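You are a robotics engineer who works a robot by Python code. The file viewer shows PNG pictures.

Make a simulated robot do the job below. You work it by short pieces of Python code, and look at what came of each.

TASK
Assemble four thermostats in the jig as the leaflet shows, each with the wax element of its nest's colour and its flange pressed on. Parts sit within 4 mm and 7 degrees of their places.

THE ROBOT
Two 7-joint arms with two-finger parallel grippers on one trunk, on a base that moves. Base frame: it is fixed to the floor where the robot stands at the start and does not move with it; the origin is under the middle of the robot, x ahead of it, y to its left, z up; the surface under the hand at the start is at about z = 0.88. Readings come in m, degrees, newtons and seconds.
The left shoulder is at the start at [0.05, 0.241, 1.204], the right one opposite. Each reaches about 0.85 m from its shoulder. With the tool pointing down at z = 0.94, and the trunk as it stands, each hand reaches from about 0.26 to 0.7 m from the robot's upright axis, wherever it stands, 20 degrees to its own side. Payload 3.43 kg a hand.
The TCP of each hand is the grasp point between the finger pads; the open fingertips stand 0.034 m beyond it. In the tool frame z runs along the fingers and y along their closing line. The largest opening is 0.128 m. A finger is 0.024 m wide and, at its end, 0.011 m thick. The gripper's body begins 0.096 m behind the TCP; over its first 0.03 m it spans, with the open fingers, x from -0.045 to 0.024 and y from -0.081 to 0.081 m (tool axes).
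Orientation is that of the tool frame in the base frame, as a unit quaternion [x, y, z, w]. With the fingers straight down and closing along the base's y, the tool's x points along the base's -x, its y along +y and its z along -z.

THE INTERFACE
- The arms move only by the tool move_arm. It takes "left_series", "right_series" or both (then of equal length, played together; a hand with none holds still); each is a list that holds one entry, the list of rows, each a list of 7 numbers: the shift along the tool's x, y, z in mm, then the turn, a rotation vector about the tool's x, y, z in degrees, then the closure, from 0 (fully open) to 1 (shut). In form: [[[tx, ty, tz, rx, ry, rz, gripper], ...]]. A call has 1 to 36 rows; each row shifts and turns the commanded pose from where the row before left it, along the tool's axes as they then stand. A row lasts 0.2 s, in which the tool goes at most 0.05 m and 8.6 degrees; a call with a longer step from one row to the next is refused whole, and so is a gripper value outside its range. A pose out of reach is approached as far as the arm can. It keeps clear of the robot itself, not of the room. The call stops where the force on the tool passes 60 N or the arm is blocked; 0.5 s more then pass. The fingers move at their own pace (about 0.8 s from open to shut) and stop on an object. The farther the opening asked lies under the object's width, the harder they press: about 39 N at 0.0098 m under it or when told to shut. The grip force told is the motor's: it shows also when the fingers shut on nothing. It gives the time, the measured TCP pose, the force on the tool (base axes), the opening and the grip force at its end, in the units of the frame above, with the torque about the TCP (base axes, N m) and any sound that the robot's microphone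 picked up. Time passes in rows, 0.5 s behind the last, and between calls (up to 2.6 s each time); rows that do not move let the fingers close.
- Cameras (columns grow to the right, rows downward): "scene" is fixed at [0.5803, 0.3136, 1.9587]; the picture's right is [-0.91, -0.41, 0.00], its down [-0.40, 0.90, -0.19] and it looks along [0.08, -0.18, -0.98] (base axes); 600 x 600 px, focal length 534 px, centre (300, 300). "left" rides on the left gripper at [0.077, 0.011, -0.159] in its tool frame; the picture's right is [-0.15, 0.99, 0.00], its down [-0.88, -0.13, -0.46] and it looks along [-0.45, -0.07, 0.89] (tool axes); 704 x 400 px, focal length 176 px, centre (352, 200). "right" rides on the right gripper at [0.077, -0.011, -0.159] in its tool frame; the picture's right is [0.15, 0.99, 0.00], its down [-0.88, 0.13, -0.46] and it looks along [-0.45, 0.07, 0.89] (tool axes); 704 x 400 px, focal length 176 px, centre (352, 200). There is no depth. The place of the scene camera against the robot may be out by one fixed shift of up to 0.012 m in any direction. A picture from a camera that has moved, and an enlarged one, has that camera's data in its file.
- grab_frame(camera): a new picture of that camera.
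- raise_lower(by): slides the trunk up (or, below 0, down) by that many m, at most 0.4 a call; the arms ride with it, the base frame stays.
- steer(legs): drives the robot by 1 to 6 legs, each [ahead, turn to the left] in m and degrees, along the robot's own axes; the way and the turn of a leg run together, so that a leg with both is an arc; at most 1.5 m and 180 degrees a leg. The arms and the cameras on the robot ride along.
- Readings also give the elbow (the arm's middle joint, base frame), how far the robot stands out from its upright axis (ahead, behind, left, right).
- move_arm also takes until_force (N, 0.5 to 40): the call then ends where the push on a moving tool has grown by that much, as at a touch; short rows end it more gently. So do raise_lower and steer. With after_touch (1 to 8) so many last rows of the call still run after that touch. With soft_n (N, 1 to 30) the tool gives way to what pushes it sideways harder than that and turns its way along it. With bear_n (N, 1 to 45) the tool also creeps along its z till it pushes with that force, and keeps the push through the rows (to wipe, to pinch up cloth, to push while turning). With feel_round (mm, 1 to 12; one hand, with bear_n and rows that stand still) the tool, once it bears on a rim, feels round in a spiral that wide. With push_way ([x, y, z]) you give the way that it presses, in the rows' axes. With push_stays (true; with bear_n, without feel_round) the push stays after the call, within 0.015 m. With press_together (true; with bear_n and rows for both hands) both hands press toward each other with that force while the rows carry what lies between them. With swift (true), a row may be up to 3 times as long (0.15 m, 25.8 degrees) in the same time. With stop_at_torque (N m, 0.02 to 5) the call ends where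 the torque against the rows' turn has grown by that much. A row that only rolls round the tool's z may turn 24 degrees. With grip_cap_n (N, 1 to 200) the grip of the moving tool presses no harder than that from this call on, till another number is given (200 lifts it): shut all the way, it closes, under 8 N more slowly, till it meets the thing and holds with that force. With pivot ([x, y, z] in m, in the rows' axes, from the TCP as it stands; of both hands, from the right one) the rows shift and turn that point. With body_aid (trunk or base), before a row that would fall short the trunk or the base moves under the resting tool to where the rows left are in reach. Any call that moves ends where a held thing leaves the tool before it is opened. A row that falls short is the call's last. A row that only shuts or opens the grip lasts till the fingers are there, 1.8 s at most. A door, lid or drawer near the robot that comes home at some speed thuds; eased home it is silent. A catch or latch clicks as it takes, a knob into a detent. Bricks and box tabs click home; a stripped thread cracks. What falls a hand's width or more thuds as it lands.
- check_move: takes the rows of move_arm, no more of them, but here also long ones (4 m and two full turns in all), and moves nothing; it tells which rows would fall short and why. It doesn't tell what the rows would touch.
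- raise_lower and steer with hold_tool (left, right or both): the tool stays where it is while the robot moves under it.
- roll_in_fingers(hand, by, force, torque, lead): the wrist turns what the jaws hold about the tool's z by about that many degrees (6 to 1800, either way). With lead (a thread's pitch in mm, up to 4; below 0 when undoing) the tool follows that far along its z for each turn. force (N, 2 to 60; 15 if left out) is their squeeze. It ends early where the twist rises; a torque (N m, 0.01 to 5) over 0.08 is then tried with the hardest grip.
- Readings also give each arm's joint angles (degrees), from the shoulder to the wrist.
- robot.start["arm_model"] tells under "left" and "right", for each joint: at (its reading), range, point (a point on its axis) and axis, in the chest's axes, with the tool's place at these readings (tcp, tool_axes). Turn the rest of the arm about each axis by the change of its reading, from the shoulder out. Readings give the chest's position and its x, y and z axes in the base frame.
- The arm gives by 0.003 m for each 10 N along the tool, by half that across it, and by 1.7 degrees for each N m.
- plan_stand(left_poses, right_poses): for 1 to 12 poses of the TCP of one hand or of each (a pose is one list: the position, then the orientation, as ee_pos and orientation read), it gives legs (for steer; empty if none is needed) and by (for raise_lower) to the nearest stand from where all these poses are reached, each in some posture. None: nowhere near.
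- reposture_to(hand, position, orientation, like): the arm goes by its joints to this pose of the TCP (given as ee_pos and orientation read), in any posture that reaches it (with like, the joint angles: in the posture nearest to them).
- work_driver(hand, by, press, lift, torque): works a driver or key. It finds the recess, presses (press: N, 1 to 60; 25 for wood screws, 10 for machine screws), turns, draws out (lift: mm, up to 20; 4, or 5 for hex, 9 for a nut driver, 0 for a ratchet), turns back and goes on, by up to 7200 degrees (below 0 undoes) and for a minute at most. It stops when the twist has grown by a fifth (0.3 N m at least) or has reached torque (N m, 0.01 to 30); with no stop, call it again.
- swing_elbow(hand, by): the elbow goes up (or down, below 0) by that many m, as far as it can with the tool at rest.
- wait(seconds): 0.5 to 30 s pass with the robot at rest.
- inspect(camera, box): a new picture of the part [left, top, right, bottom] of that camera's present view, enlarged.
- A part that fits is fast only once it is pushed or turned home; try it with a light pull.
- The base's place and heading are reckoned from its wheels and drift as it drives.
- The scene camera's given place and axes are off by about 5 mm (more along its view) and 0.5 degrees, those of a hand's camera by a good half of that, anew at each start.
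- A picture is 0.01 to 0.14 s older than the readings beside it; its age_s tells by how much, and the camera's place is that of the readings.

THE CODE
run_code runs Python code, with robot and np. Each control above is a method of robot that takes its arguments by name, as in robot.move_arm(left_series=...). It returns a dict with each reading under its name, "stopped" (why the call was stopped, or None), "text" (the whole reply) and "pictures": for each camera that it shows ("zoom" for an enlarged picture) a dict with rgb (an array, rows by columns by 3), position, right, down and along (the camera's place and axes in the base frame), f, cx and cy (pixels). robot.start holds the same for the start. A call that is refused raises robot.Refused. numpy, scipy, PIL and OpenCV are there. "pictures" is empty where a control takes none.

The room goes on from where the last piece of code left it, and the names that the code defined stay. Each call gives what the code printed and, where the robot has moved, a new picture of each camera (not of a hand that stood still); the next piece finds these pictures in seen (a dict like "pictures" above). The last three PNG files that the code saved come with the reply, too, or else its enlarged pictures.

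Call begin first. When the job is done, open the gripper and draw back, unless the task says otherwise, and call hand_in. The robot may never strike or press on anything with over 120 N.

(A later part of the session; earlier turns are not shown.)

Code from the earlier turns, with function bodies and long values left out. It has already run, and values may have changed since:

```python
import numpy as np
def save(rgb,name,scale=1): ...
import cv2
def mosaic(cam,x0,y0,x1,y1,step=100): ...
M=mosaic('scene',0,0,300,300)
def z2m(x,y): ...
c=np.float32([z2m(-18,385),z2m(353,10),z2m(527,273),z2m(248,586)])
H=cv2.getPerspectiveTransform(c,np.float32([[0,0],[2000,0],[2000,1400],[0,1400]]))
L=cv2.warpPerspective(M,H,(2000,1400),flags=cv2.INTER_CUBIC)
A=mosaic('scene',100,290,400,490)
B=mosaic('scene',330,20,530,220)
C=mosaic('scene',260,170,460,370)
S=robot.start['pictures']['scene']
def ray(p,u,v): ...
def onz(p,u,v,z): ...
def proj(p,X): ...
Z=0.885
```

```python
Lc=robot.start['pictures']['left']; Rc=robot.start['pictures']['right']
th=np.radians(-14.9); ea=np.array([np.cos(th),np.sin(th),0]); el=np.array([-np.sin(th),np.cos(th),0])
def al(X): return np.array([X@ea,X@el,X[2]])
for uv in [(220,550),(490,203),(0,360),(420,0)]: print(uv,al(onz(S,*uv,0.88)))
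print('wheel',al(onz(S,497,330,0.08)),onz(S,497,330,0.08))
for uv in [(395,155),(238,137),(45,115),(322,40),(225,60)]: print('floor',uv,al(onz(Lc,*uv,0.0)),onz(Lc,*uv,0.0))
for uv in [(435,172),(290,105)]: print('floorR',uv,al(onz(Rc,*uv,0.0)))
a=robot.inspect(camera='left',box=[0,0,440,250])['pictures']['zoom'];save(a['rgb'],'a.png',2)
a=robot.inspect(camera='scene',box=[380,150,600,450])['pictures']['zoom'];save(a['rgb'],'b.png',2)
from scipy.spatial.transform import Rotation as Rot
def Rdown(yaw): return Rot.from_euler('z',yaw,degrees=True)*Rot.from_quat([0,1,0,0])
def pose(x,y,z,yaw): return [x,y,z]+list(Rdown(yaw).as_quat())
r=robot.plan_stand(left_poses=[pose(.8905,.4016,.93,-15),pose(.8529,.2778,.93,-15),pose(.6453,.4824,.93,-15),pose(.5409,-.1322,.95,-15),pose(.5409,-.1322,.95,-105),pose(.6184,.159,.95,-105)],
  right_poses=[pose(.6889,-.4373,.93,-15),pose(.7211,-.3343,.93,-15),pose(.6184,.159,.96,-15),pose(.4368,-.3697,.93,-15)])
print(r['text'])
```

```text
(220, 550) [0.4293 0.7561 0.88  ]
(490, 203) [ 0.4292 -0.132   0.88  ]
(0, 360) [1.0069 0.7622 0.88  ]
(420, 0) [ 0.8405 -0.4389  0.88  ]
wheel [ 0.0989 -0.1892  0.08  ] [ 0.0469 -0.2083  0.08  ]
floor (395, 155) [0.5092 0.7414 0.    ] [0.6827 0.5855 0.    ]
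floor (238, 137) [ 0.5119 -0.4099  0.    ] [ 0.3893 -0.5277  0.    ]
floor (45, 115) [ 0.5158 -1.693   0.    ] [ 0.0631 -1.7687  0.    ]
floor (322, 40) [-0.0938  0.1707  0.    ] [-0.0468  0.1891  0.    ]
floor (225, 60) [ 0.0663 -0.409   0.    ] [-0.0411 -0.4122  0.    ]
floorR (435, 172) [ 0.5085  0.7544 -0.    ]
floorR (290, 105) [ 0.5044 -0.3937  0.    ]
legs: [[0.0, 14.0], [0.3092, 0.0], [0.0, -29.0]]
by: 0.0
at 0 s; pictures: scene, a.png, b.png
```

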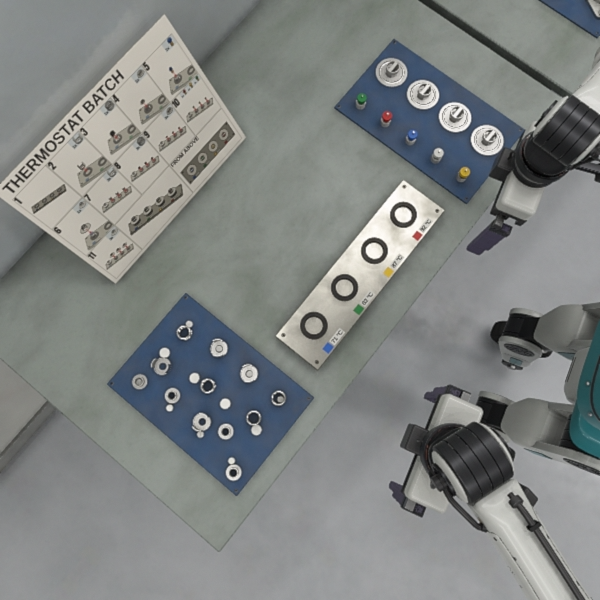

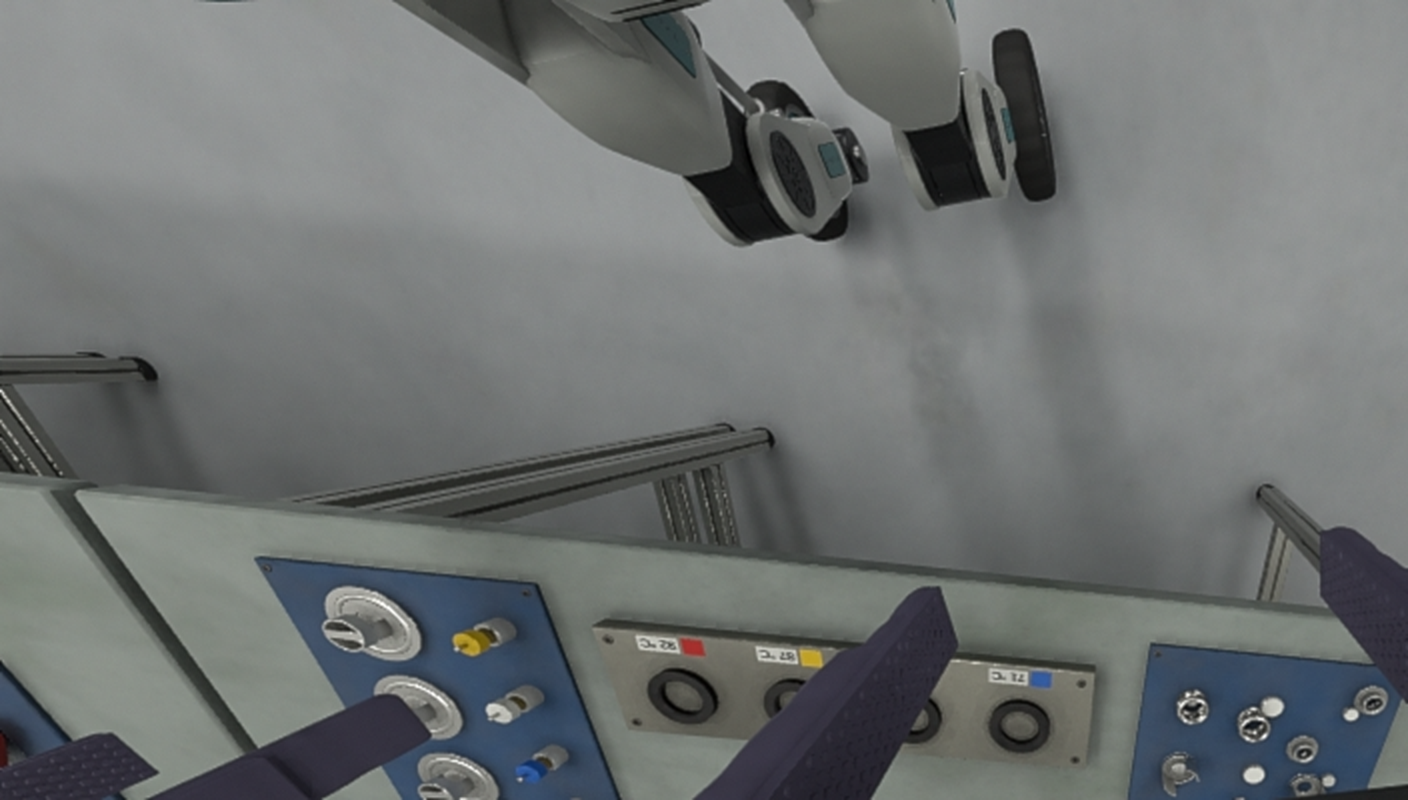

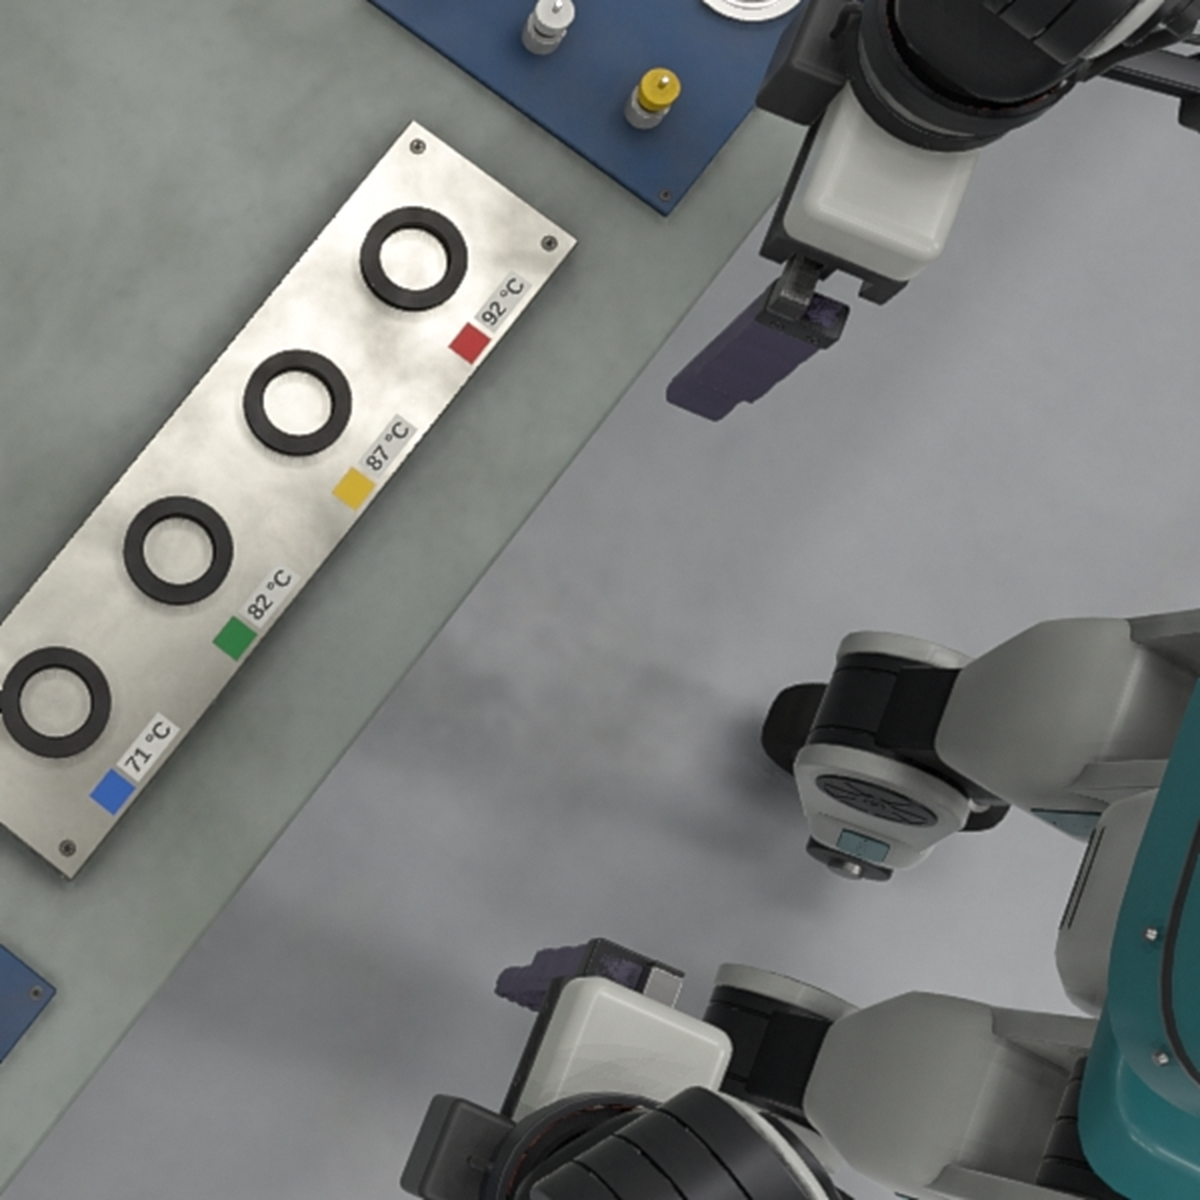

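```python
r=robot.steer(legs=[[0,20.6],[0.268,0],[0,-35.4]])
print(r['text'])
```

```text
t: 4.8
left_ee_pos: [0.722, 0.2858, 1.1794]
left_orientation: [0.125, 0.992, 0.0, 0.0]
left_force: [-1.3, -0.6, -0.9]
left_ft_torque: [-0.04, -0.01, 0.01]
left_opening: 0.1281
left_grasp_force: 0.1
left_joint angles: [-25.0, 133.0, 41.7, 100.0, 129.1, -90.9, 35.1]
left_elbow: [0.5148, 0.5021, 1.3977]
right_ee_pos: [0.6427, -0.0986, 1.1578]
right_orientation: [0.125, 0.992, -0.001, 0.0]
right_force: [0.3, 0.2, -0.2]
right_ft_torque: [-0.03, 0.02, -0.02]
right_opening: 0.1281
right_grasp_force: 0.1
right_joint angles: [102.4, 23.8, -71.3, 92.4, -76.6, 112.7, -106.8]
right_elbow: [0.4844, -0.3214, 1.2715]
trunk travel left (down, up): [-0.375, 0.026]
robot x, y, heading: [0.2479, 0.1008, -14.2]
stands out: [0.476, 0.28, 0.534, 0.416]
chest position: [0.2494, 0.0997, 1.2034]
chest axes: [[0.9684, -0.2493, 0.0001], [0.2493, 0.9684, -0.0005], [0.0, 0.0005, 1.0]]
at 5 s; pictures: scene, right, left
```

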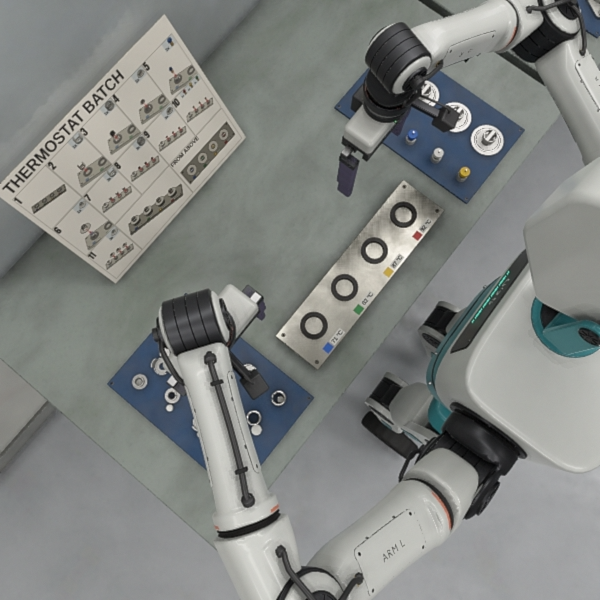

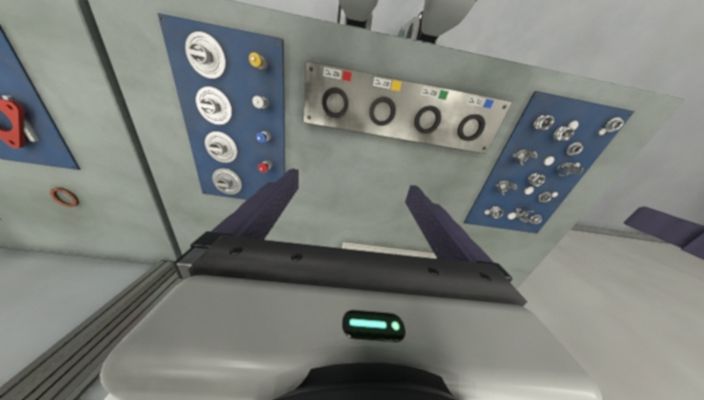

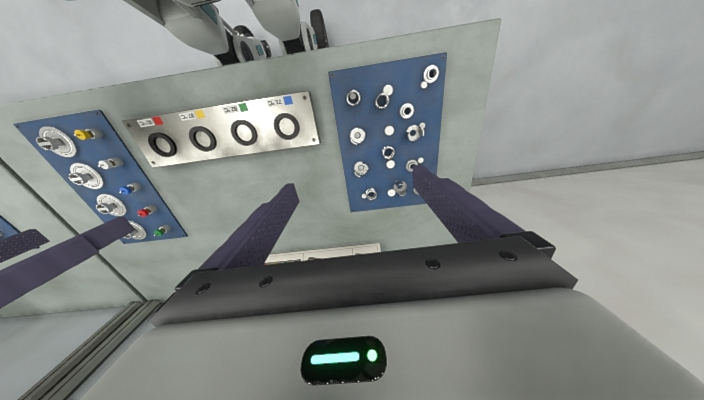

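```python
ST={'r':r}
GR={'left':0.0,'right':0.0}
def upd(r):
    ST['r']=r; return r
def cur(h):
    r=ST['r']; return np.array(r[h+'_ee_pos']),Rot.from_quat(r[h+'_orientation'])
def yawof(R):
    y=R.apply([0,1,0]); return np.degrees(np.arctan2(-y[0],y[1]))
def tiltof(R): return np.degrees(np.arccos(np.clip(-R.apply([0,0,1])[2],-1,1)))
def mkrows(p0,R0,p1,R1,g,step=0.03,astep=7.5,n=None):
    d=np.array(p1)-p0; rv=(R0.inv()*R1).as_rotvec()
    if n is None: n=max(1,int(np.ceil(max(np.linalg.norm(d)/step,np.degrees(np.linalg.norm(rv))/astep))))
    rows=[];R=R0
    for i in range(n):
        rows.append([float(x) for x in list(R.inv().apply(d/n)*1000)+list(np.degrees(rv/n))+[g]])
        R=R*Rot.from_rotvec(rv/n)
    return rows
def path(h,wps,g=None,**kw):
    p,R=cur(h); rows=[]
    g=GR[h] if g is None else g
    for p1,R1 in wps:
        if not isinstance(R1,Rot): R1=Rdown(R1)
        rows+=mkrows(p,R,p1,R1,g,**kw); p,R=np.array(p1,float),R1
    return rows
def chk(h,wps):
    return robot.check_move(**{h+'_series':[path(h,wps,step=10,astep=170)]})['text']
def W(a,l,z): return ea*a+el*l+np.array([0,0,z])
Y0=-14.9
print(r['left_orientation'],r['left_ee_pos'],{k:v for k,v in r['pictures']['left'].items() if k!='rgb'})
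for n,(a,l) in dict(v1=(.757,.617),s1=(.7525,.4875),v4=(.5,.632),s3=(.52,.468),blue=(.5565,.3125),red=(.5565,.011)).items():
    for dy in (0,-80,80):
        print(n,dy,chk('left',[(W(a,l,1.03),Y0+dy),(W(a,l,0.92),Y0+dy)]))
for n,(a,l) in dict(g=(.7825,-.138),fl1=(.778,-.245),fl4=(.517,-.245),y=(.51,-.138),blue=(.5565,.3125),red=(.5565,.011)).items():
    for dy in (0,-80,80):
        print('R',n,dy,chk('right',[(W(a,l,1.03),Y0+dy),(W(a,l,0.93),Y0+dy)]))
```

```text
Traceback (most recent call last):
  File "code7", line 30, in <module>
    print(r['left_orientation'],r['left_ee_pos'],{k:v for k,v in r['pictures']['left'].items() if k!='rgb'})
                                                                 ~~~~~~~~~~~~~^^^^^^^^
KeyError: 'left'
at 5 s; pictures: none, as the robot has not moved
```

```python
print(r['left_orientation'],r['left_ee_pos'],{k:v for k,v in seen['left'].items() if k!='rgb'})
for n,(a,l) in dict(v1=(.757,.617),s1=(.7525,.4875),v4=(.5,.632),s3=(.52,.468),blue=(.5565,.3125),red=(.5565,.011)).items():
    for dy in (0,-80,80):
        print(n,dy,chk('left',[(W(a,l,1.03),Y0+dy),(W(a,l,0.92),Y0+dy)]))
for n,(a,l) in dict(g=(.7825,-.138),fl1=(.778,-.245),fl4=(.517,-.245),y=(.51,-.138),blue=(.5565,.3125),red=(.5565,.011)).items():
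    for dy in (0,-80,80):
        print('R',n,dy,chk('right',[(W(a,l,1.03),Y0+dy),(W(a,l,0.93),Y0+dy)]))
```

```text
[0.125, 0.992, 0.0, 0.0] [0.722, 0.2858, 1.1794] {'position': array([0.6501, 0.3147, 1.3379]), 'right': array([ 0.3875,  0.9219, -0.0014]), 'down': array([ 0.8216, -0.3446,  0.454 ]), 'along': array([ 0.4181, -0.1771, -0.891 ]), 'f': 176.5, 'cx': 352.0, 'cy': 200.0, 'age_s': 0.097}
v1 0 every row is in reach
v1 -80 every row is in reach
v1 80 every row is in reach
s1 0 every row is in reach
s1 -80 every row is in reach
s1 80 every row is in reach
v4 0 every row is in reach
v4 -80 every row is in reach
v4 80 every row is in reach
s3 0 every row is in reach
s3 -80 every row is in reach
s3 80 every row is in reach
blue 0 every row is in reach
blue -80 every row is in reach
blue 80 every row is in reach
red 0 left hand would fall short: row 1, 2 (row 1: joint 1, 2 at its end (1 is at the shoulder); short by 0.275 m and 0.0 degrees; another posture of the arm reaches the last pose; with body_aid the robot looks for a place from which the rows are in reach)
red -80 left hand would fall short: row 1, 2 (row 1: joint 1, 2 at its end (1 is at the shoulder); short by 0.276 m and 46.0 degrees; another posture of the arm reaches the last pose; with body_aid the robot looks for a place from which the rows are in reach)
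red 80 left hand would fall short: row 1, 2 (row 1: joint 1, 2 at its end (1 is at the shoulder); short by 0.276 m and 46.0 degrees; another posture of the arm reaches the last pose; with body_aid the robot looks for a place from which the rows are in reach)
R g 0 every row is in reach
R g -80 every row is in reach
R g 80 right hand would fall short: row 1, 2 (row 1: joint 7 at its end (1 is at the shoulder); short by 0.128 m and 37.0 degrees; another posture of the arm reaches the last pose; with body_aid the robot looks for a place from which the rows are in reach)
R fl1 0 every row is in reach
R fl1 -80 every row is in reach
R fl1 80 right hand would fall short: row 1, 2 (row 1: joint 7 at its end (1 is at the shoulder); short by 0.183 m and 41.0 degrees; another posture of the arm reaches the last pose; with body_aid the robot looks for a place from which the rows are in reach)
R fl4 0 every row is in reach
R fl4 -80 every row is in reach
R fl4 80 right hand would fall short: row 1, 2 (row 1: joint 7 at its end (1 is at the shoulder); short by 0.131 m and 29.0 degrees; another posture of the arm reaches the last pose; with body_aid the robot looks for a place from which the rows are in reach)
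R y 0 every row is in reach
R y -80 every row is in reach
R y 80 right hand would fall short: row 1, 2 (row 1: joint 6, 7 at its end (1 is at the shoulder); short by 0.057 m and 16.0 degrees; another posture of the arm reaches the last pose; with body_aid the robot looks for a place from which the rows are in reach)
R blue 0 every row is in reach
R blue -80 every row is in reach
R blue 80 every row is in reach
R red 0 every row is in reach
R red -80 every row is in reach
R red 80 right hand would fall short: row 1, 2 (row 1: joint 7 at its end (1 is at the shoulder); short by 0.005 m and 3.0 degrees; another posture of the arm reaches the last pose; with body_aid the robot looks for a place from which the rows are in reach)
at 5 s; pictures: scene
```

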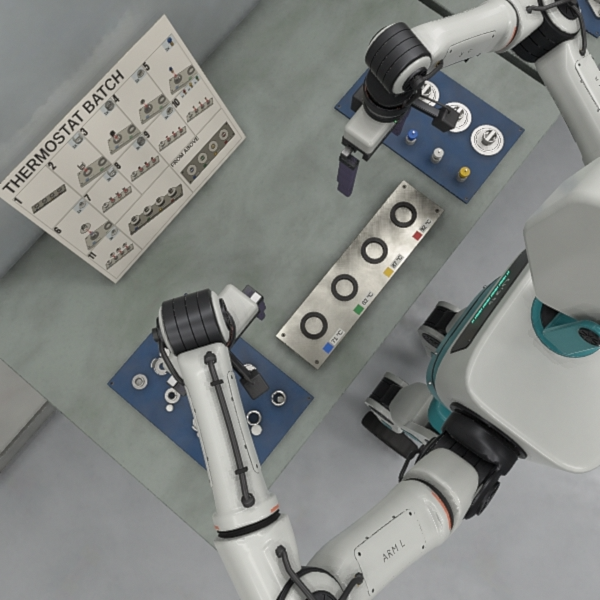

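```python
from scipy.optimize import least_squares
AM=robot.start['arm_model']
def fk(h,q):
    m=AM[h]; R=Rot.identity(); t=np.zeros(3); pts=[]
    for i in range(7):
        p=np.array(m['point'][i]); ax=np.array(m['axis'][i]); ax=ax/np.linalg.norm(ax)
        Ri=Rot.from_rotvec(ax*np.radians(q[i]-m['at'][i]))
        pts.append(R.apply(p)+t)
        t=t+R.apply(p-Ri.apply(p)); R=R*Ri
    T=Rot.from_matrix(np.array(m['tool_axes']).T)
    return R.apply(m['tcp'])+t,R*T,pts
def chest():
    r=ST['r']; return np.array(r['chest position']),Rot.from_matrix(np.array(r['chest axes']).T)
def ik(h,p,R,q0,w=0.002):
    c,Rc_=chest(); pl=Rc_.inv().apply(p-c); Rl=Rc_.inv()*R
    rg=np.array(AM[h]['range']); mid=rg.mean(1); half=(rg[:,1]-rg[:,0])/2
    def f(q):
        a,b,_=fk(h,q); return np.r_[(a-pl)*10,(b.inv()*Rl).as_rotvec()*2,w*5*((q-mid)/half)**3]
    s=least_squares(f,np.clip(q0,rg[:,0]+1,rg[:,1]-1),bounds=(rg[:,0],rg[:,1]))
    a,b,pts=fk(h,s.x); return s.x,np.linalg.norm(a-pl),pts[3]
c,Rc_=chest()
for h in ('left','right'):
    a,b,_=fk(h,ST['r'][h+'_joint angles']); print(Rc_.apply(a)+c,(Rc_*b).as_quat())
np.set_printoptions(precision=3)
for q0 in ([100,40,70,90,76,105,100],[100,40,70,90,-104,-105,-80],[100,40,-70,90,76,105,100],[100,40,-70,90,-104,-105,-80]):
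  print('seed',q0)
  for n,(a,l) in dict(v1=(.757,.617),v4=(.5,.632),blue=(.5565,.3125),red=(.5565,.011)).items():
    q,e,elb=ik('left',W(a,l,0.93),Rdown(Y0),q0); print(n,q.round(0),round(e,4),elb)
```

```text
[0.7225 0.287  1.1789] [ 0.125   0.9922 -0.0004  0.0002]
[ 0.6442 -0.0961  1.1566] [ 0.1256  0.9921  0.0003 -0.0002]
seed [100, 40, 70, 90, 76, 105, 100]
v1 [ 95.  -7. 106.  64.  78.  78. 125.] 0.0 [0.359 0.223 0.021]
v4 [119.  -5. 121. 122.  76.  53.  76.] 0.0 [0.327 0.229 0.14 ]
blue [128. -23. 147. 123.  78.  64. 102.] 0.0759 [0.289 0.13  0.164]
red [ 75. -23. 147.   2.  64.  98. 172.] 0.1482 [ 0.326  0.13  -0.09 ]
seed [100, 40, 70, 90, -104, -105, -80]
v1 [ 91.  -8.  99.  64. -95. -82. -56.] 0.0 [0.36  0.219 0.001]
v4 [ 116.   -7.  119.  122. -101.  -56. -105.] 0.0 [0.333 0.221 0.126]
blue [ 128.  -23.  147.  123. -102.  -64.  -78.] 0.0759 [0.289 0.13  0.164]
red [  78.  -23.  147.    2. -117. -103.   22.] 0.1478 [ 0.329  0.13  -0.078]
seed [100, 40, -70, 90, 76, 105, 100]
v1 [ 95.  -7. 106.  64.  78.  78. 125.] 0.0 [0.359 0.223 0.021]
v4 [119.  -5. 121. 122.  76.  53.  76.] 0.0 [0.327 0.229 0.14 ]
blue [128. -23. 147. 123.  78.  64. 102.] 0.0759 [0.289 0.13  0.164]
red [ 92. -14. -98.  81. -87.  82. -86.] 0.0 [0.345 0.145 0.005]
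seed [100, 40, -70, 90, -104, -105, -80]
v1 [ 91.  -8.  99.  64. -95. -82. -56.] 0.0 [0.36  0.219 0.001]
v4 [ 116.   -7.  119.  122. -101.  -56. -105.] 0.0 [0.333 0.221 0.126]
blue [  -6.  -23.  -18.  138.  -34. -115.   -9.] 0.0405 [ 0.037  0.114 -0.283]
red [ 89. -14. -96.  81.  90. -84.  95.] 0.0 [ 0.346  0.147 -0.007]
at 5 s; pictures: none, as the robot has not moved
```

```python
for h,q0 in (('left',[102,24,-71,92,-76,100,-107]),('left',[102,24,-71,92,104,-100,73]),('right',[102,24,-71,92,-76,100,-107])):
  print('seed',h,q0)
  D=dict(v1=(.757,.617),v4=(.5,.632),s3=(.52,.468),blue=(.5565,.3125),red=(.5565,.011)) if h=='left' else dict(g=(.7825,-.138),fl1=(.778,-.245),fl4=(.517,-.245),y=(.51,-.138),blue=(.5565,.3125),red=(.5565,.011))
  for n,(a,l) in D.items():
   for z in (0.93,1.03):
    q,e,elb=ik(h,W(a,l,z),Rdown(Y0),q0); print(n,z,q.round(0),round(e,4),elb)
print(fk('left',[102,24,-71,92,-76,100,-107])[1].as_euler('zyx',degrees=True),fk('left',[102,24,-71,92,-76,100,-97])[1].as_euler('zyx',degrees=True))
```

```text
seed left [102, 24, -71, 92, -76, 100, -107]
v1 0.93 [  88.   54.  -94.   64.  -89.   84. -171.] 0.0 [ 0.247  0.481 -0.009]
v1 1.03 [ 102.   53.  -99.   63.  -84.   94. -172.] 0.0 [0.247 0.478 0.039]
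v4 0.93 [  30.  108.  -49.  122.  -85.   67. -162.] 0.0 [0.02  0.54  0.079]
v4 1.03 [  40.  112.  -39.  121.  -74.   84. -164.] 0.0 [-0.004  0.534  0.088]
s3 0.93 [  76.   80.  -84.  136.  -97.   86. -124.] 0.0 [ 0.124  0.543 -0.016]
s3 1.03 [ 103.   79.  -89.  135.  -79.   98. -124.] 0.0 [0.127 0.542 0.018]
blue 0.93 [  94.   44. -102.  127.  -93.   81.  -97.] 0.0 [0.288 0.441 0.013]
blue 1.03 [ 111.   44. -100.  126.  -75.   85. -100.] 0.0 [0.273 0.441 0.084]
red 0.93 [ 92. -14. -98.  81. -87.  82. -86.] 0.0 [0.345 0.145 0.005]
red 1.03 [108. -14. -96.  80. -70.  83. -88.] 0.0 [0.331 0.147 0.092]
seed left [102, 24, -71, 92, 104, -100, 73]
v1 0.93 [ 85.  54. -89.  64.  89. -86.   9.] 0.0 [ 0.247  0.481 -0.017]
v1 1.03 [101.  54. -97.  63.  95. -95.   8.] 0.0 [0.247 0.479 0.036]
v4 0.93 [ 29. 109. -48. 122.  95. -67.  18.] 0.0 [0.021 0.54  0.08 ]
v4 1.03 [ 33. 115. -36. 121. 108. -80.  14.] 0.0 [-0.003  0.527  0.11 ]
s3 0.93 [ 74.  80. -82. 136.  83. -87.  56.] 0.0 [ 0.123  0.542 -0.018]
s3 1.03 [103.  79. -89. 135. 101. -98.  56.] 0.0 [0.127 0.542 0.018]
blue 0.93 [  92.   44. -100.  127.   86.  -82.   83.] 0.0 [0.287 0.442 0.005]
blue 1.03 [110.  44. -99. 126. 105. -86.  80.] 0.0 [0.274 0.442 0.079]
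red 0.93 [ 89. -14. -96.  81.  90. -84.  95.] 0.0 [ 0.346  0.147 -0.007]
red 1.03 [106. -14. -93.  80. 106. -86.  92.] 0.0 [0.336 0.148 0.079]
seed right [102, 24, -71, 92, -76, 100, -107]
g 0.93 [  90.   42.  -97.   71.  -88.   83. -150.] 0.0 [ 0.295 -0.432 -0.003]
g 1.03 [ 103.   41. -101.   70.  -80.   91. -151.] 0.0 [ 0.292 -0.429  0.052]
fl1 0.93 [  88.   50.  -95.   64.  -88.   84. -165.] 0.0 [ 0.265 -0.465 -0.008]
fl1 1.03 [ 102.   49.  -99.   63.  -83.   93. -166.] 0.0 [ 0.264 -0.462  0.042]
fl4 0.93 [   8.  107.  -26.  128.  -87.   66. -147.] 0.0 [ 0.057 -0.54   0.084]
fl4 1.03 [  23.  110.  -20.  128.  -73.   82. -151.] 0.0 [ 0.028 -0.534  0.101]
y 0.93 [  74.   81.  -82.  139.  -98.   87. -122.] 0.0 [ 0.117 -0.544 -0.017]
y 1.03 [ 102.   80.  -87.  138.  -78.   98. -121.] 0.0 [ 0.121 -0.543  0.016]
blue 0.93 [ 92. -14. -98.  81. -87.  81. -85.] 0.0 [ 0.346 -0.148  0.006]
blue 1.03 [108. -13. -96.  80. -70.  83. -88.] 0.0 [ 0.332 -0.15   0.092]
red 0.93 [  94.   44. -102.  128.  -94.   81.  -96.] 0.0 [ 0.285 -0.444  0.012]
red 1.03 [ 111.   44. -100.  127.  -75.   85.  -99.] 0.0 [ 0.27  -0.444  0.083]
[-179.862    2.764  167.183] [170.138   2.764 167.183]
at 5 s; pictures: none, as the robot has not moved
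```

```python
np.set_printoptions(precision=4)
print(al(onz(S,115,283,0.88)),al(onz(S,246,137,0.88)))
p=W(0.58,0.46,1.14)
q,e,elb=ik('left',p,Rdown(Y0),[102,50,-90,100,104,-100,60]); print(q,e,elb)
r=upd(robot.reposture_to(hand='left',position=[float(x) for x in p],orientation=[float(x) for x in Rdown(Y0).as_quat()],like=[float(x) for x in q]))
print(r['text'])
```

```text
[0.9344 0.4995 0.88  ] [0.9336 0.0776 0.88  ]
[ 126.6545   64.1785  -99.6735  114.1436  114.3461 -104.7396   51.3306] 2.6376749633323364e-06 [0.1746 0.5116 0.0885]
t: 10.2
left_ee_pos: [0.6788, 0.295, 1.1414]
left_orientation: [0.129, 0.992, 0.001, 0.002]
left_force: [-0.1, -0.5, 0.3]
left_ft_torque: [-0.02, -0.01, 0.0]
left_opening: 0.1281
left_grasp_force: 0.0
left_joint angles: [124.3, 64.8, -97.0, 114.4, 113.4, -105.6, 51.5]
left_elbow: [0.5463, 0.5515, 1.2863]
right_ee_pos: [0.643, -0.0985, 1.1574]
right_orientation: [0.126, 0.992, -0.001, 0.0]
right_force: [-0.6, -0.5, -0.2]
right_ft_torque: [0.03, -0.02, -0.02]
right_opening: 0.1281
right_grasp_force: 0.0
right_joint angles: [101.9, 23.7, -70.8, 92.5, -77.0, 113.0, -106.7]
right_elbow: [0.4809, -0.3228, 1.2702]
trunk travel left (down, up): [-0.375, 0.026]
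robot x, y, heading: [0.2479, 0.1008, -14.3]
stands out: [0.476, 0.28, 0.578, 0.416]
chest position: [0.249, 0.0984, 1.2045]
chest axes: [[0.9683, -0.2498, 0.0002], [0.2498, 0.9683, 0.0], [-0.0002, 0.0001, 1.0]]
at 10 s; pictures: scene, left
```

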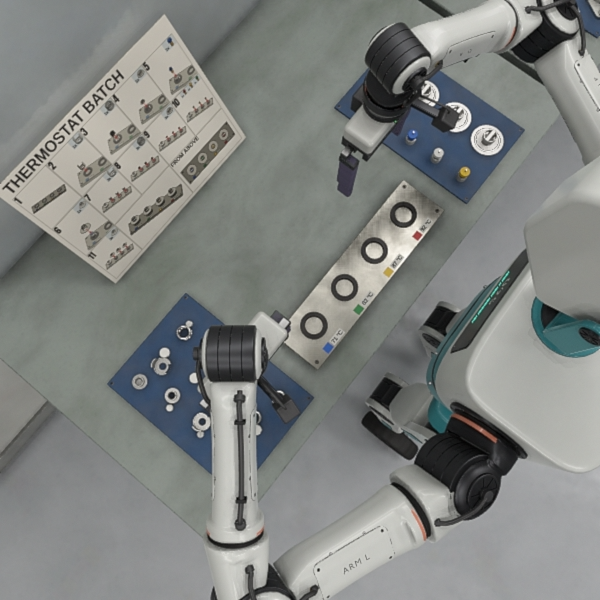

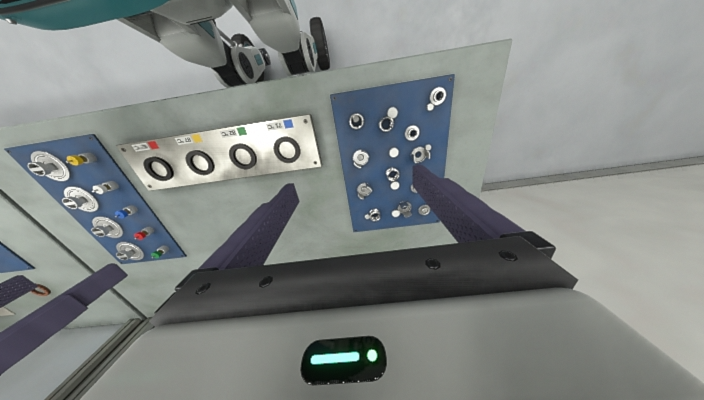

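```python
def brief(h):
    r=ST['r']; p,R=cur(h)
    s=f"{h}: al={al(p)} yaw={yawof(R)-Y0:.2f} tilt={tiltof(R):.2f} F={r[h+'_force']} T={r[h+'_ft_torque']} open={r[h+'_opening']} gf={r[h+'_grasp_force']} stop={r['stopped']}"
    known=('t:','left_','right_','trunk travel','robot x','stands out','chest ')
    ex=[l for l in r['text'].split('\n') if l.strip() and not l.startswith(known)]
    return s+(' | '+' / '.join(ex) if ex else '')
def run(h,rows,**kw):
    for i in range(0,len(rows),36):
        r=upd(robot.move_arm(**{h+'_series':[rows[i:i+36]]},**kw))
        if r['stopped']: break
    GR[h]=rows[-1][6]
    return r
def go(h,wps,g=None,step=0.03,astep=7.5,quiet=False,**kw):
    r=run(h,path(h,wps,g=g,step=step,astep=astep),**kw)
    if not quiet or r['stopped']: print(brief(h))
    return r
def G(w): return float(np.clip(1-w/0.128,0,1))
r=go('right',[(W(0.6,-0.25,1.10),Y0)])
r=go('left',[(W(0.5565,0.3125,1.05),Y0),(W(0.5565,0.3125,0.99),Y0)])
print(r['text'])
z=robot.inspect(camera='left',box=[252,60,452,260])['pictures']['zoom'];print(z['rgb'].shape,z['f']);save(z['rgb'],'a.png',2)
```

```text
right: al=[ 0.5999 -0.2504  1.099 ] yaw=-0.03 tilt=0.36 F=[-0.7, -0.3, -0.2] T=[-0.01, 0.02, -0.01] open=0.1281 gf=0.1 stop=None | right joints allow a turn about the tool's z of: [320.0, -20.0]
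left: al=[0.5537 0.3119 0.9888] yaw=0.08 tilt=0.36 F=[-0.5, 0.1, 0.8] T=[-0.02, -0.03, -0.01] open=0.1281 gf=0.1 stop=None | left joints allow a turn about the tool's z of: [250.0, -90.0]
t: 15.1
left_ee_pos: [0.6153, 0.159, 0.9888]
left_orientation: [0.129, 0.992, 0.001, -0.003]
left_force: [-0.5, 0.1, 0.8]
left_ft_torque: [-0.02, -0.03, -0.01]
left_opening: 0.1281
left_grasp_force: 0.1
left_joint angles: [110.1, 43.2, -107.2, 127.5, 100.1, -78.9, 80.8]
left_elbow: [0.6262, 0.4531, 1.2809]
right_ee_pos: [0.5157, -0.3966, 1.0994]
right_orientation: [0.13, 0.992, 0.003, 0.001]
right_force: [0.6, 0.0, 0.1]
right_ft_torque: [-0.03, 0.01, 0.01]
right_opening: 0.1281
right_grasp_force: 0.0
right_joint angles: [108.7, 78.0, -86.7, 107.0, -79.3, 109.2, -148.6]
right_elbow: [0.2383, -0.4583, 1.2331]
left joints allow a turn about the tool's z of: [250.0, -90.0]
trunk travel left (down, up): [-0.375, 0.026]
robot x, y, heading: [0.2479, 0.1008, -14.3]
stands out: [0.428, 0.28, 0.505, 0.601]
chest position: [0.249, 0.0981, 1.2055]
chest axes: [[0.9683, -0.2498, -0.0001], [0.2498, 0.9683, -0.0001], [0.0001, 0.0001, 1.0]]
(400, 704, 3) 352.9
at 15 s; pictures: scene, right, left, a.png
```

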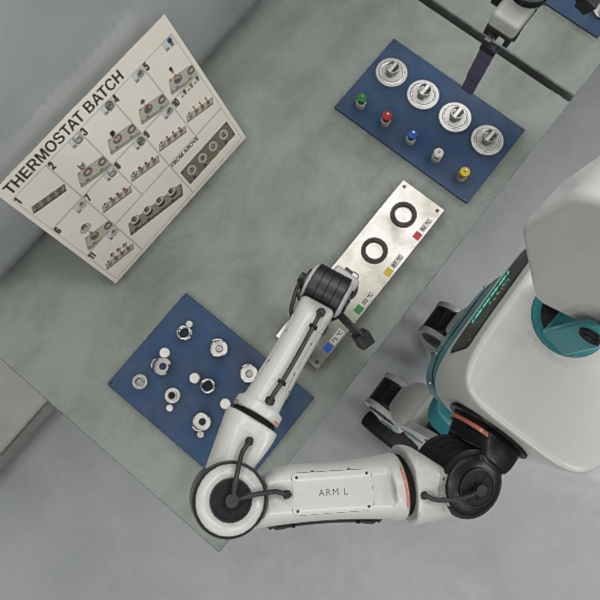

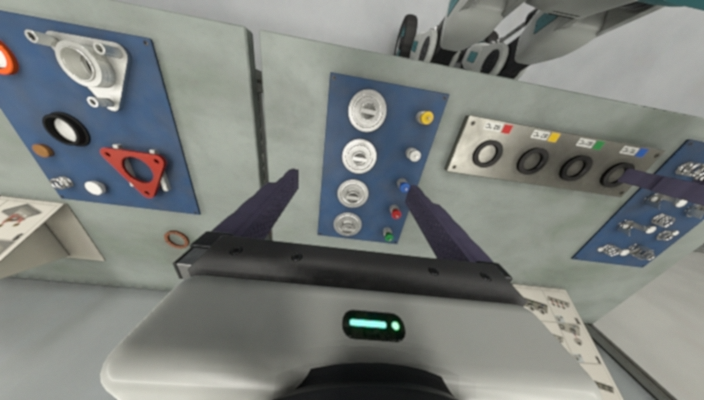

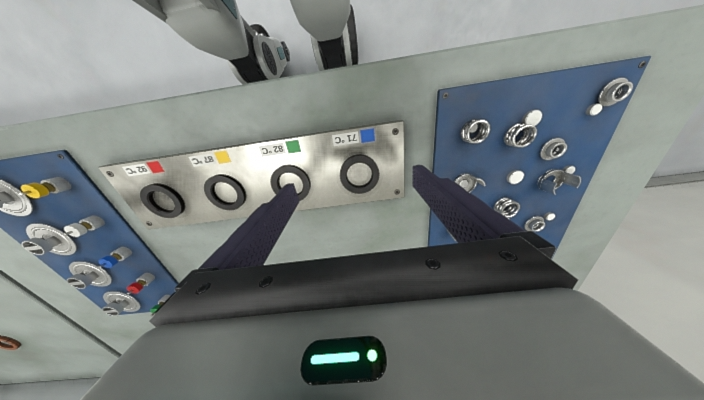

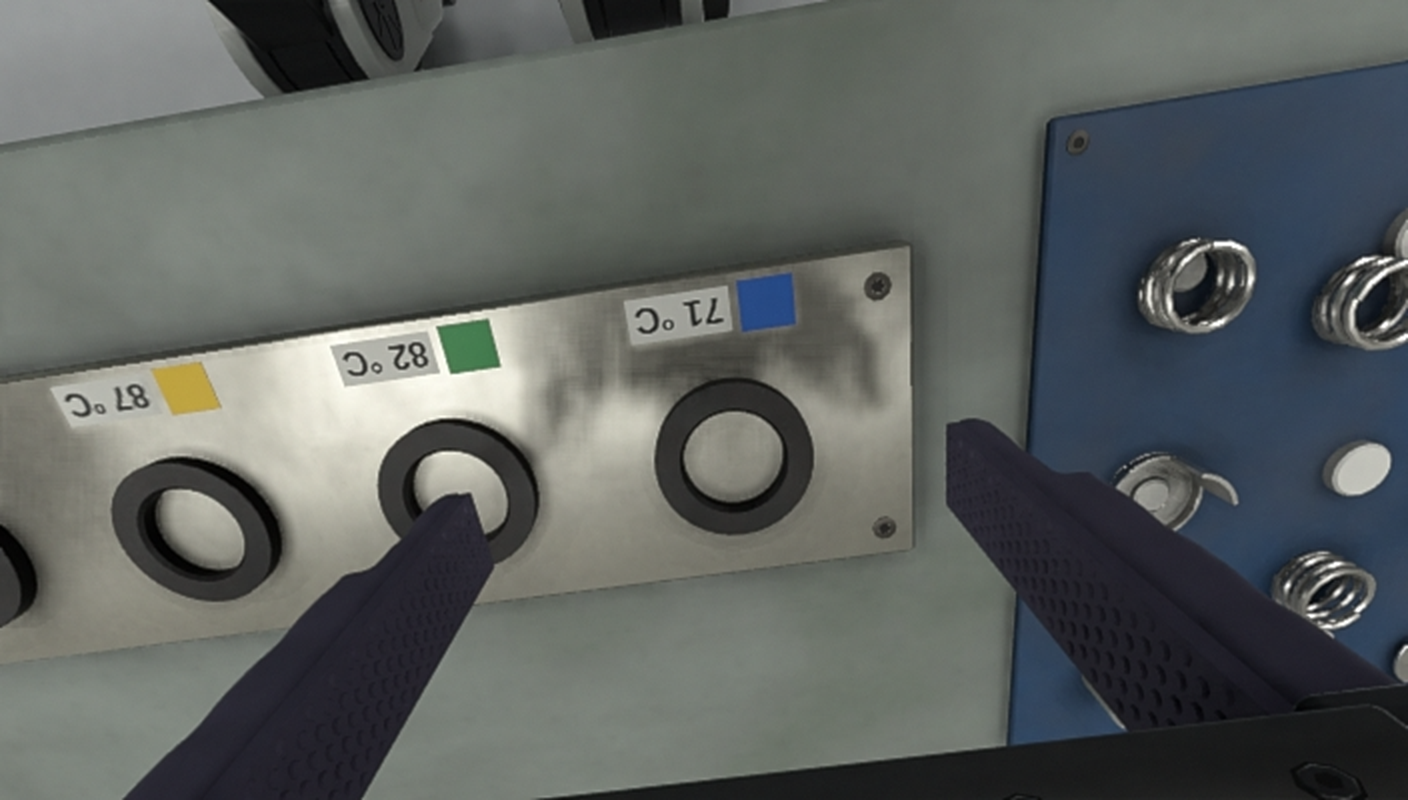

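```python
def zoomuv(cam,u,v,mag=6):
    Wd,Hd=(600,600) if cam=='scene' else (704,400)
    w=Wd/mag;h=Hd/mag
    x0=float(np.clip(u-w/2,0,Wd-w));y0=float(np.clip(v-h/2,0,Hd-h))
    return robot.inspect(camera=cam,box=[round(x0),round(y0),round(x0)+int(round(w)),round(y0)+int(round(h))])['pictures']['zoom']
def grab(cam): 
    r=robot.grab_frame(camera=cam); return list(r['pictures'].values())[0]
def camR(p):
    M=np.array([p['right'],p['down'],p['along']]).T
    return Rot.from_matrix(M)
HUE=dict(blue=110,green=68,yel=23,red=0)
SQ0={n:onz(S,260+u/6,170+v/6,0.895) for n,(u,v) in dict(blue=(408,1067),green=(592,837),yel=(771,613),red=(945,395)).items()}
def findsq(z,n,X):
    hsv=cv2.cvtColor(cv2.GaussianBlur(np.ascontiguousarray(z['rgb']).astype(np.uint8),(0,0),1.0),cv2.COLOR_RGB2HSV).astype(int)
    dh=np.abs((hsv[...,0]-HUE[n]+90)%180-90)
    m=((dh<14)&(hsv[...,1]>90)&(hsv[...,2]>50)).astype(np.uint8)
    k,lab,st,ce=cv2.connectedComponentsWithStats(m)
    uv=proj(z,X)
    c=[i for i in range(1,k) if st[i,4]>400]
    if not c: return None
    i=min(c,key=lambda i:np.linalg.norm(ce[i]-uv))
    x,y,w,h,_=st[i]
    if x<2 or y<2 or x+w>m.shape[1]-2 or y+h>m.shape[0]-2: return None
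    ys,xs=np.nonzero(lab==i)
    d=np.array(z['along'])[None]+np.outer((xs+.5-z['cx'])/z['f'],z['right'])+np.outer((ys+.5-z['cy'])/z['f'],z['down'])
    t=(X[2]-z['position'][2])/d[:,2]; P=z['position']+d*t[:,None]
    wgt=t**2/np.abs(d[:,2])/z['f']**2
    C=(P*wgt[:,None]).sum(0)/wgt.sum()
    u=proj(z,C)
    return np.array([(u[0]-z['cx'])/z['f'],(u[1]-z['cy'])/z['f']]),np.sqrt(wgt.sum())
OBS={'left':[],'right':[]}
def calview(h):
    p=grab(h); o={}
    for n,X in SQ0.items():
        u=proj(p,X)
        if not(20<u[0]<684 and 12<u[1]<250): continue
        z=zoomuv(h,*u); f=findsq(z,n,X)
        if f is not None: o[n]=f
    OBS[h].append(dict(pos=np.array(p['position']),R=camR(p),tcp=cur(h),o=o))
    print({n:(round(f[1]*1000,1)) for n,f in o.items()},al(cur(h)[0]),round(yawof(cur(h)[1])-Y0,2),round(tiltof(cur(h)[1]),2))
calview('left')
print({n:findsq(zoomuv('scene',*proj(S,X)),n,X) for n,X in SQ0.items()})
for a,l,z,dy in [(.53,.28,.96,0),(.56,.26,.97,-45),(.56,.25,.97,-88),(.55,.15,.97,-88),(.55,.17,1.04,-45),(.55,.17,.97,0),(.55,.20,.98,45),(.55,.25,.98,88),(.55,.25,1.05,30)]:
    go('left',[(W(a,l,z),Y0+dy)],quiet=True); calview('left')
```

```text
{'blue': np.float64(17.9), 'green': np.float64(16.7), 'yel': np.float64(17.7), 'red': np.float64(17.9)} [0.5537 0.3119 0.9888] 0.08 0.36
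{'blue': (array([0.0527, 0.0899]), np.float64(0.016826529231435378)), 'green': (array([0.11  , 0.0179]), np.float64(0.016006081678568155)), 'yel': (array([ 0.1658, -0.0521]), np.float64(0.016698804030608645)), 'red': (array([ 0.2201, -0.1203]), np.float64(0.01634843748201661))}
{'blue': np.float64(18.0), 'green': np.float64(17.5), 'yel': np.float64(18.0), 'red': np.float64(18.3)} [0.5309 0.2812 0.9625] -0.16 0.11
{'blue': np.float64(17.6), 'green': np.float64(17.4)} [0.5628 0.2588 0.9678] -45.1 0.0
{'blue': np.float64(18.0), 'green': np.float64(17.1), 'yel': np.float64(18.2)} [0.558  0.2499 0.9694] -88.01 0.23
{'green': np.float64(17.7), 'yel': np.float64(17.6), 'red': np.float64(18.0)} [0.5504 0.1508 0.9706] -87.85 0.16
{'blue': np.float64(17.4), 'green': np.float64(17.3), 'yel': np.float64(17.6), 'red': np.float64(7.7)} [0.5488 0.172  1.0402] -44.85 0.36
{'blue': np.float64(17.7), 'green': np.float64(17.4), 'yel': np.float64(17.9), 'red': np.float64(17.6)} [0.5515 0.1665 0.9695] -0.39 0.34
{'green': np.float64(17.4), 'yel': np.float64(18.0), 'red': np.float64(17.6)} [0.5494 0.2013 0.9802] 45.28 0.11
{'blue': np.float64(17.5), 'green': np.float64(17.9), 'yel': np.float64(17.9)} [0.5504 0.2504 0.9811] 87.91 0.46
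{'blue': np.float64(17.3), 'green': np.float64(17.2), 'yel': np.float64(17.5), 'red': np.float64(17.4)} [0.5487 0.2488 1.0491] 29.6 0.11
at 29 s; pictures: scene, left, 131_zoom.png, 132_zoom.png, 133_zoom.png
```

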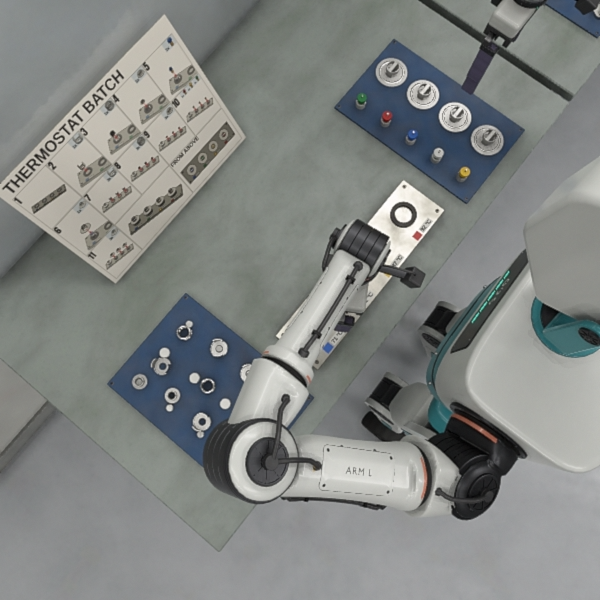

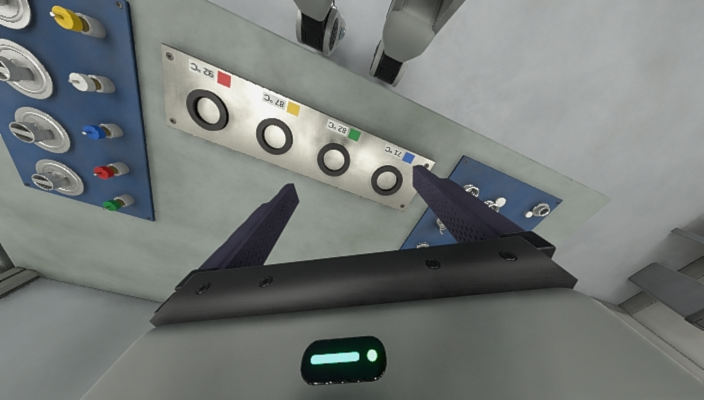

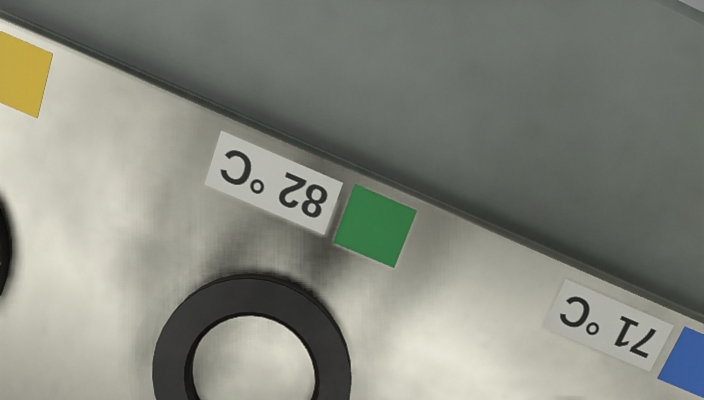

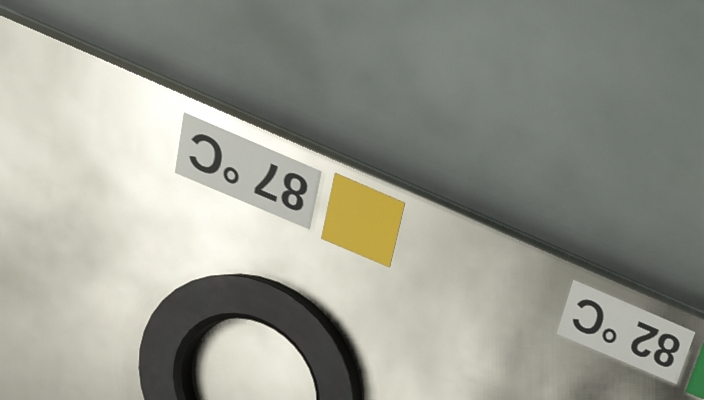

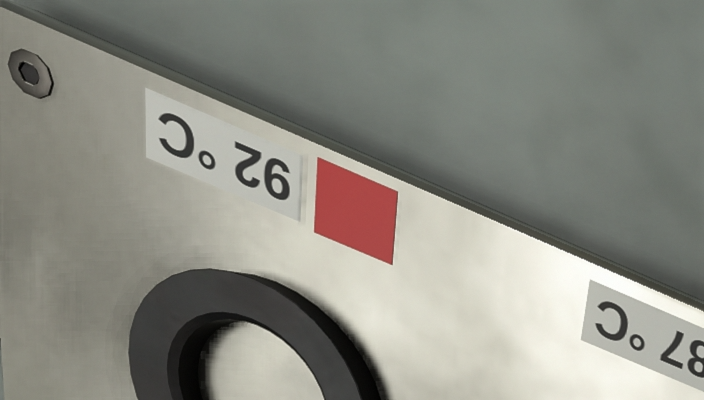

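```python
names=list(SQ0)
def bundle(h,verbose=True):
    def res(x):
        out=[]
        for ob in OBS[h]:
            R=ob['R']*Rot.from_rotvec(x[3:6]); c=ob['pos']+ob['R'].apply(x[:3])
            for n,(uv,s) in ob['o'].items():
                if s<0.016: continue
                X=x[6+3*names.index(n):9+3*names.index(n)]
                q=R.inv().apply(X-c); out+=list((q[:2]/q[2]-uv)*q[2]*1000)
        return np.array(out)
    x0=np.r_[np.zeros(6),np.concatenate([SQ0[n] for n in names])]
    s=least_squares(res,x0,x_scale=0.001)
    if verbose:
        print('dt mm',s.x[:3]*1000,'dr deg',np.degrees(s.x[3:6]),'rms',np.sqrt(np.mean(s.fun**2)))
        cov=np.linalg.inv(s.jac.T@s.jac)*np.mean(s.fun**2); print('sd',np.sqrt(np.diag(cov))*1000)
        for i,n in enumerate(names): print(n,al(s.x[6+3*i:9+3*i]),al(SQ0[n]))
        print(s.fun.round(2))
    return s.x
xL=bundle('left')
for ob in OBS['left']:
    p,R=ob['tcp']; print(R.inv().apply(ob['pos']-p)*1000,(R.inv()*ob['R']).as_rotvec(degrees=True))
```

```text
dt mm [-0.612  -4.3836 17.6905] dr deg [ 0.1463 -0.247   0.3649] rms 0.9868032218835442
sd [ 1.1423 20.635  40.9413  4.357   4.2728  3.414   0.5427  0.6018 45.7142  0.366   0.3634 45.7093  0.4733  0.5785 45.7855  0.7547  1.3016 45.7349]
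blue [0.513  0.3371 0.8892] [0.5067 0.3301 0.895 ]
green [0.5122 0.2371 0.8889] [0.5064 0.2302 0.895 ]
yel [0.511  0.1373 0.8901] [0.5062 0.1301 0.895 ]
red [0.51   0.0377 0.8901] [0.506  0.0301 0.895 ]
[ 0.02  0.23 -0.59  0.5  -1.59  0.67 -1.7   0.62  1.19  0.22  1.41  0.12  1.47  0.04  2.45 -0.36 -1.44 -0.14 -1.38  0.6  -1.54 -1.15 -0.43 -1.24  0.16 -0.84
 -1.04 -0.14 -1.03  0.55 -0.83  0.4   1.48  3.08  1.35  1.32  0.7  -0.18  0.91  0.12  0.61  0.55  0.52  0.67  0.79  0.79 -0.12 -1.39  0.1  -1.53  0.16 -1.79
 -0.37 -0.49 -0.53  0.01 -0.28  0.35  0.25 -1.6  -0.05 -0.75 -0.44 -0.07 -0.21  0.82]
[  76.4988   11.1437 -158.715 ] [-20.0738 -23.2396  96.2188]
[  76.9054    9.3219 -158.939 ] [-20.0525 -23.2513  96.2651]
[  77.5273   10.1173 -157.6   ] [-20.0858 -23.1914  96.3166]
[  75.8574   12.2603 -159.4505] [-20.2254 -23.1918  96.3547]
[  75.8783   11.582  -158.2442] [-20.0379 -23.303   96.3228]
[  76.3331   10.2547 -161.0069] [-19.9888 -23.1327  96.3377]
[  77.4722   11.219  -159.4743] [-19.9692 -23.1683  96.233 ]
[  76.7552   10.8123 -160.9197] [-20.1204 -23.2082  96.3724]
[  77.8972   12.205  -159.913 ] [-20.1526 -23.1938  96.3743]
[  76.3097   10.2658 -159.3464] [-20.1729 -23.11    96.2905]
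at 29 s; pictures: none, as the robot has not moved
```

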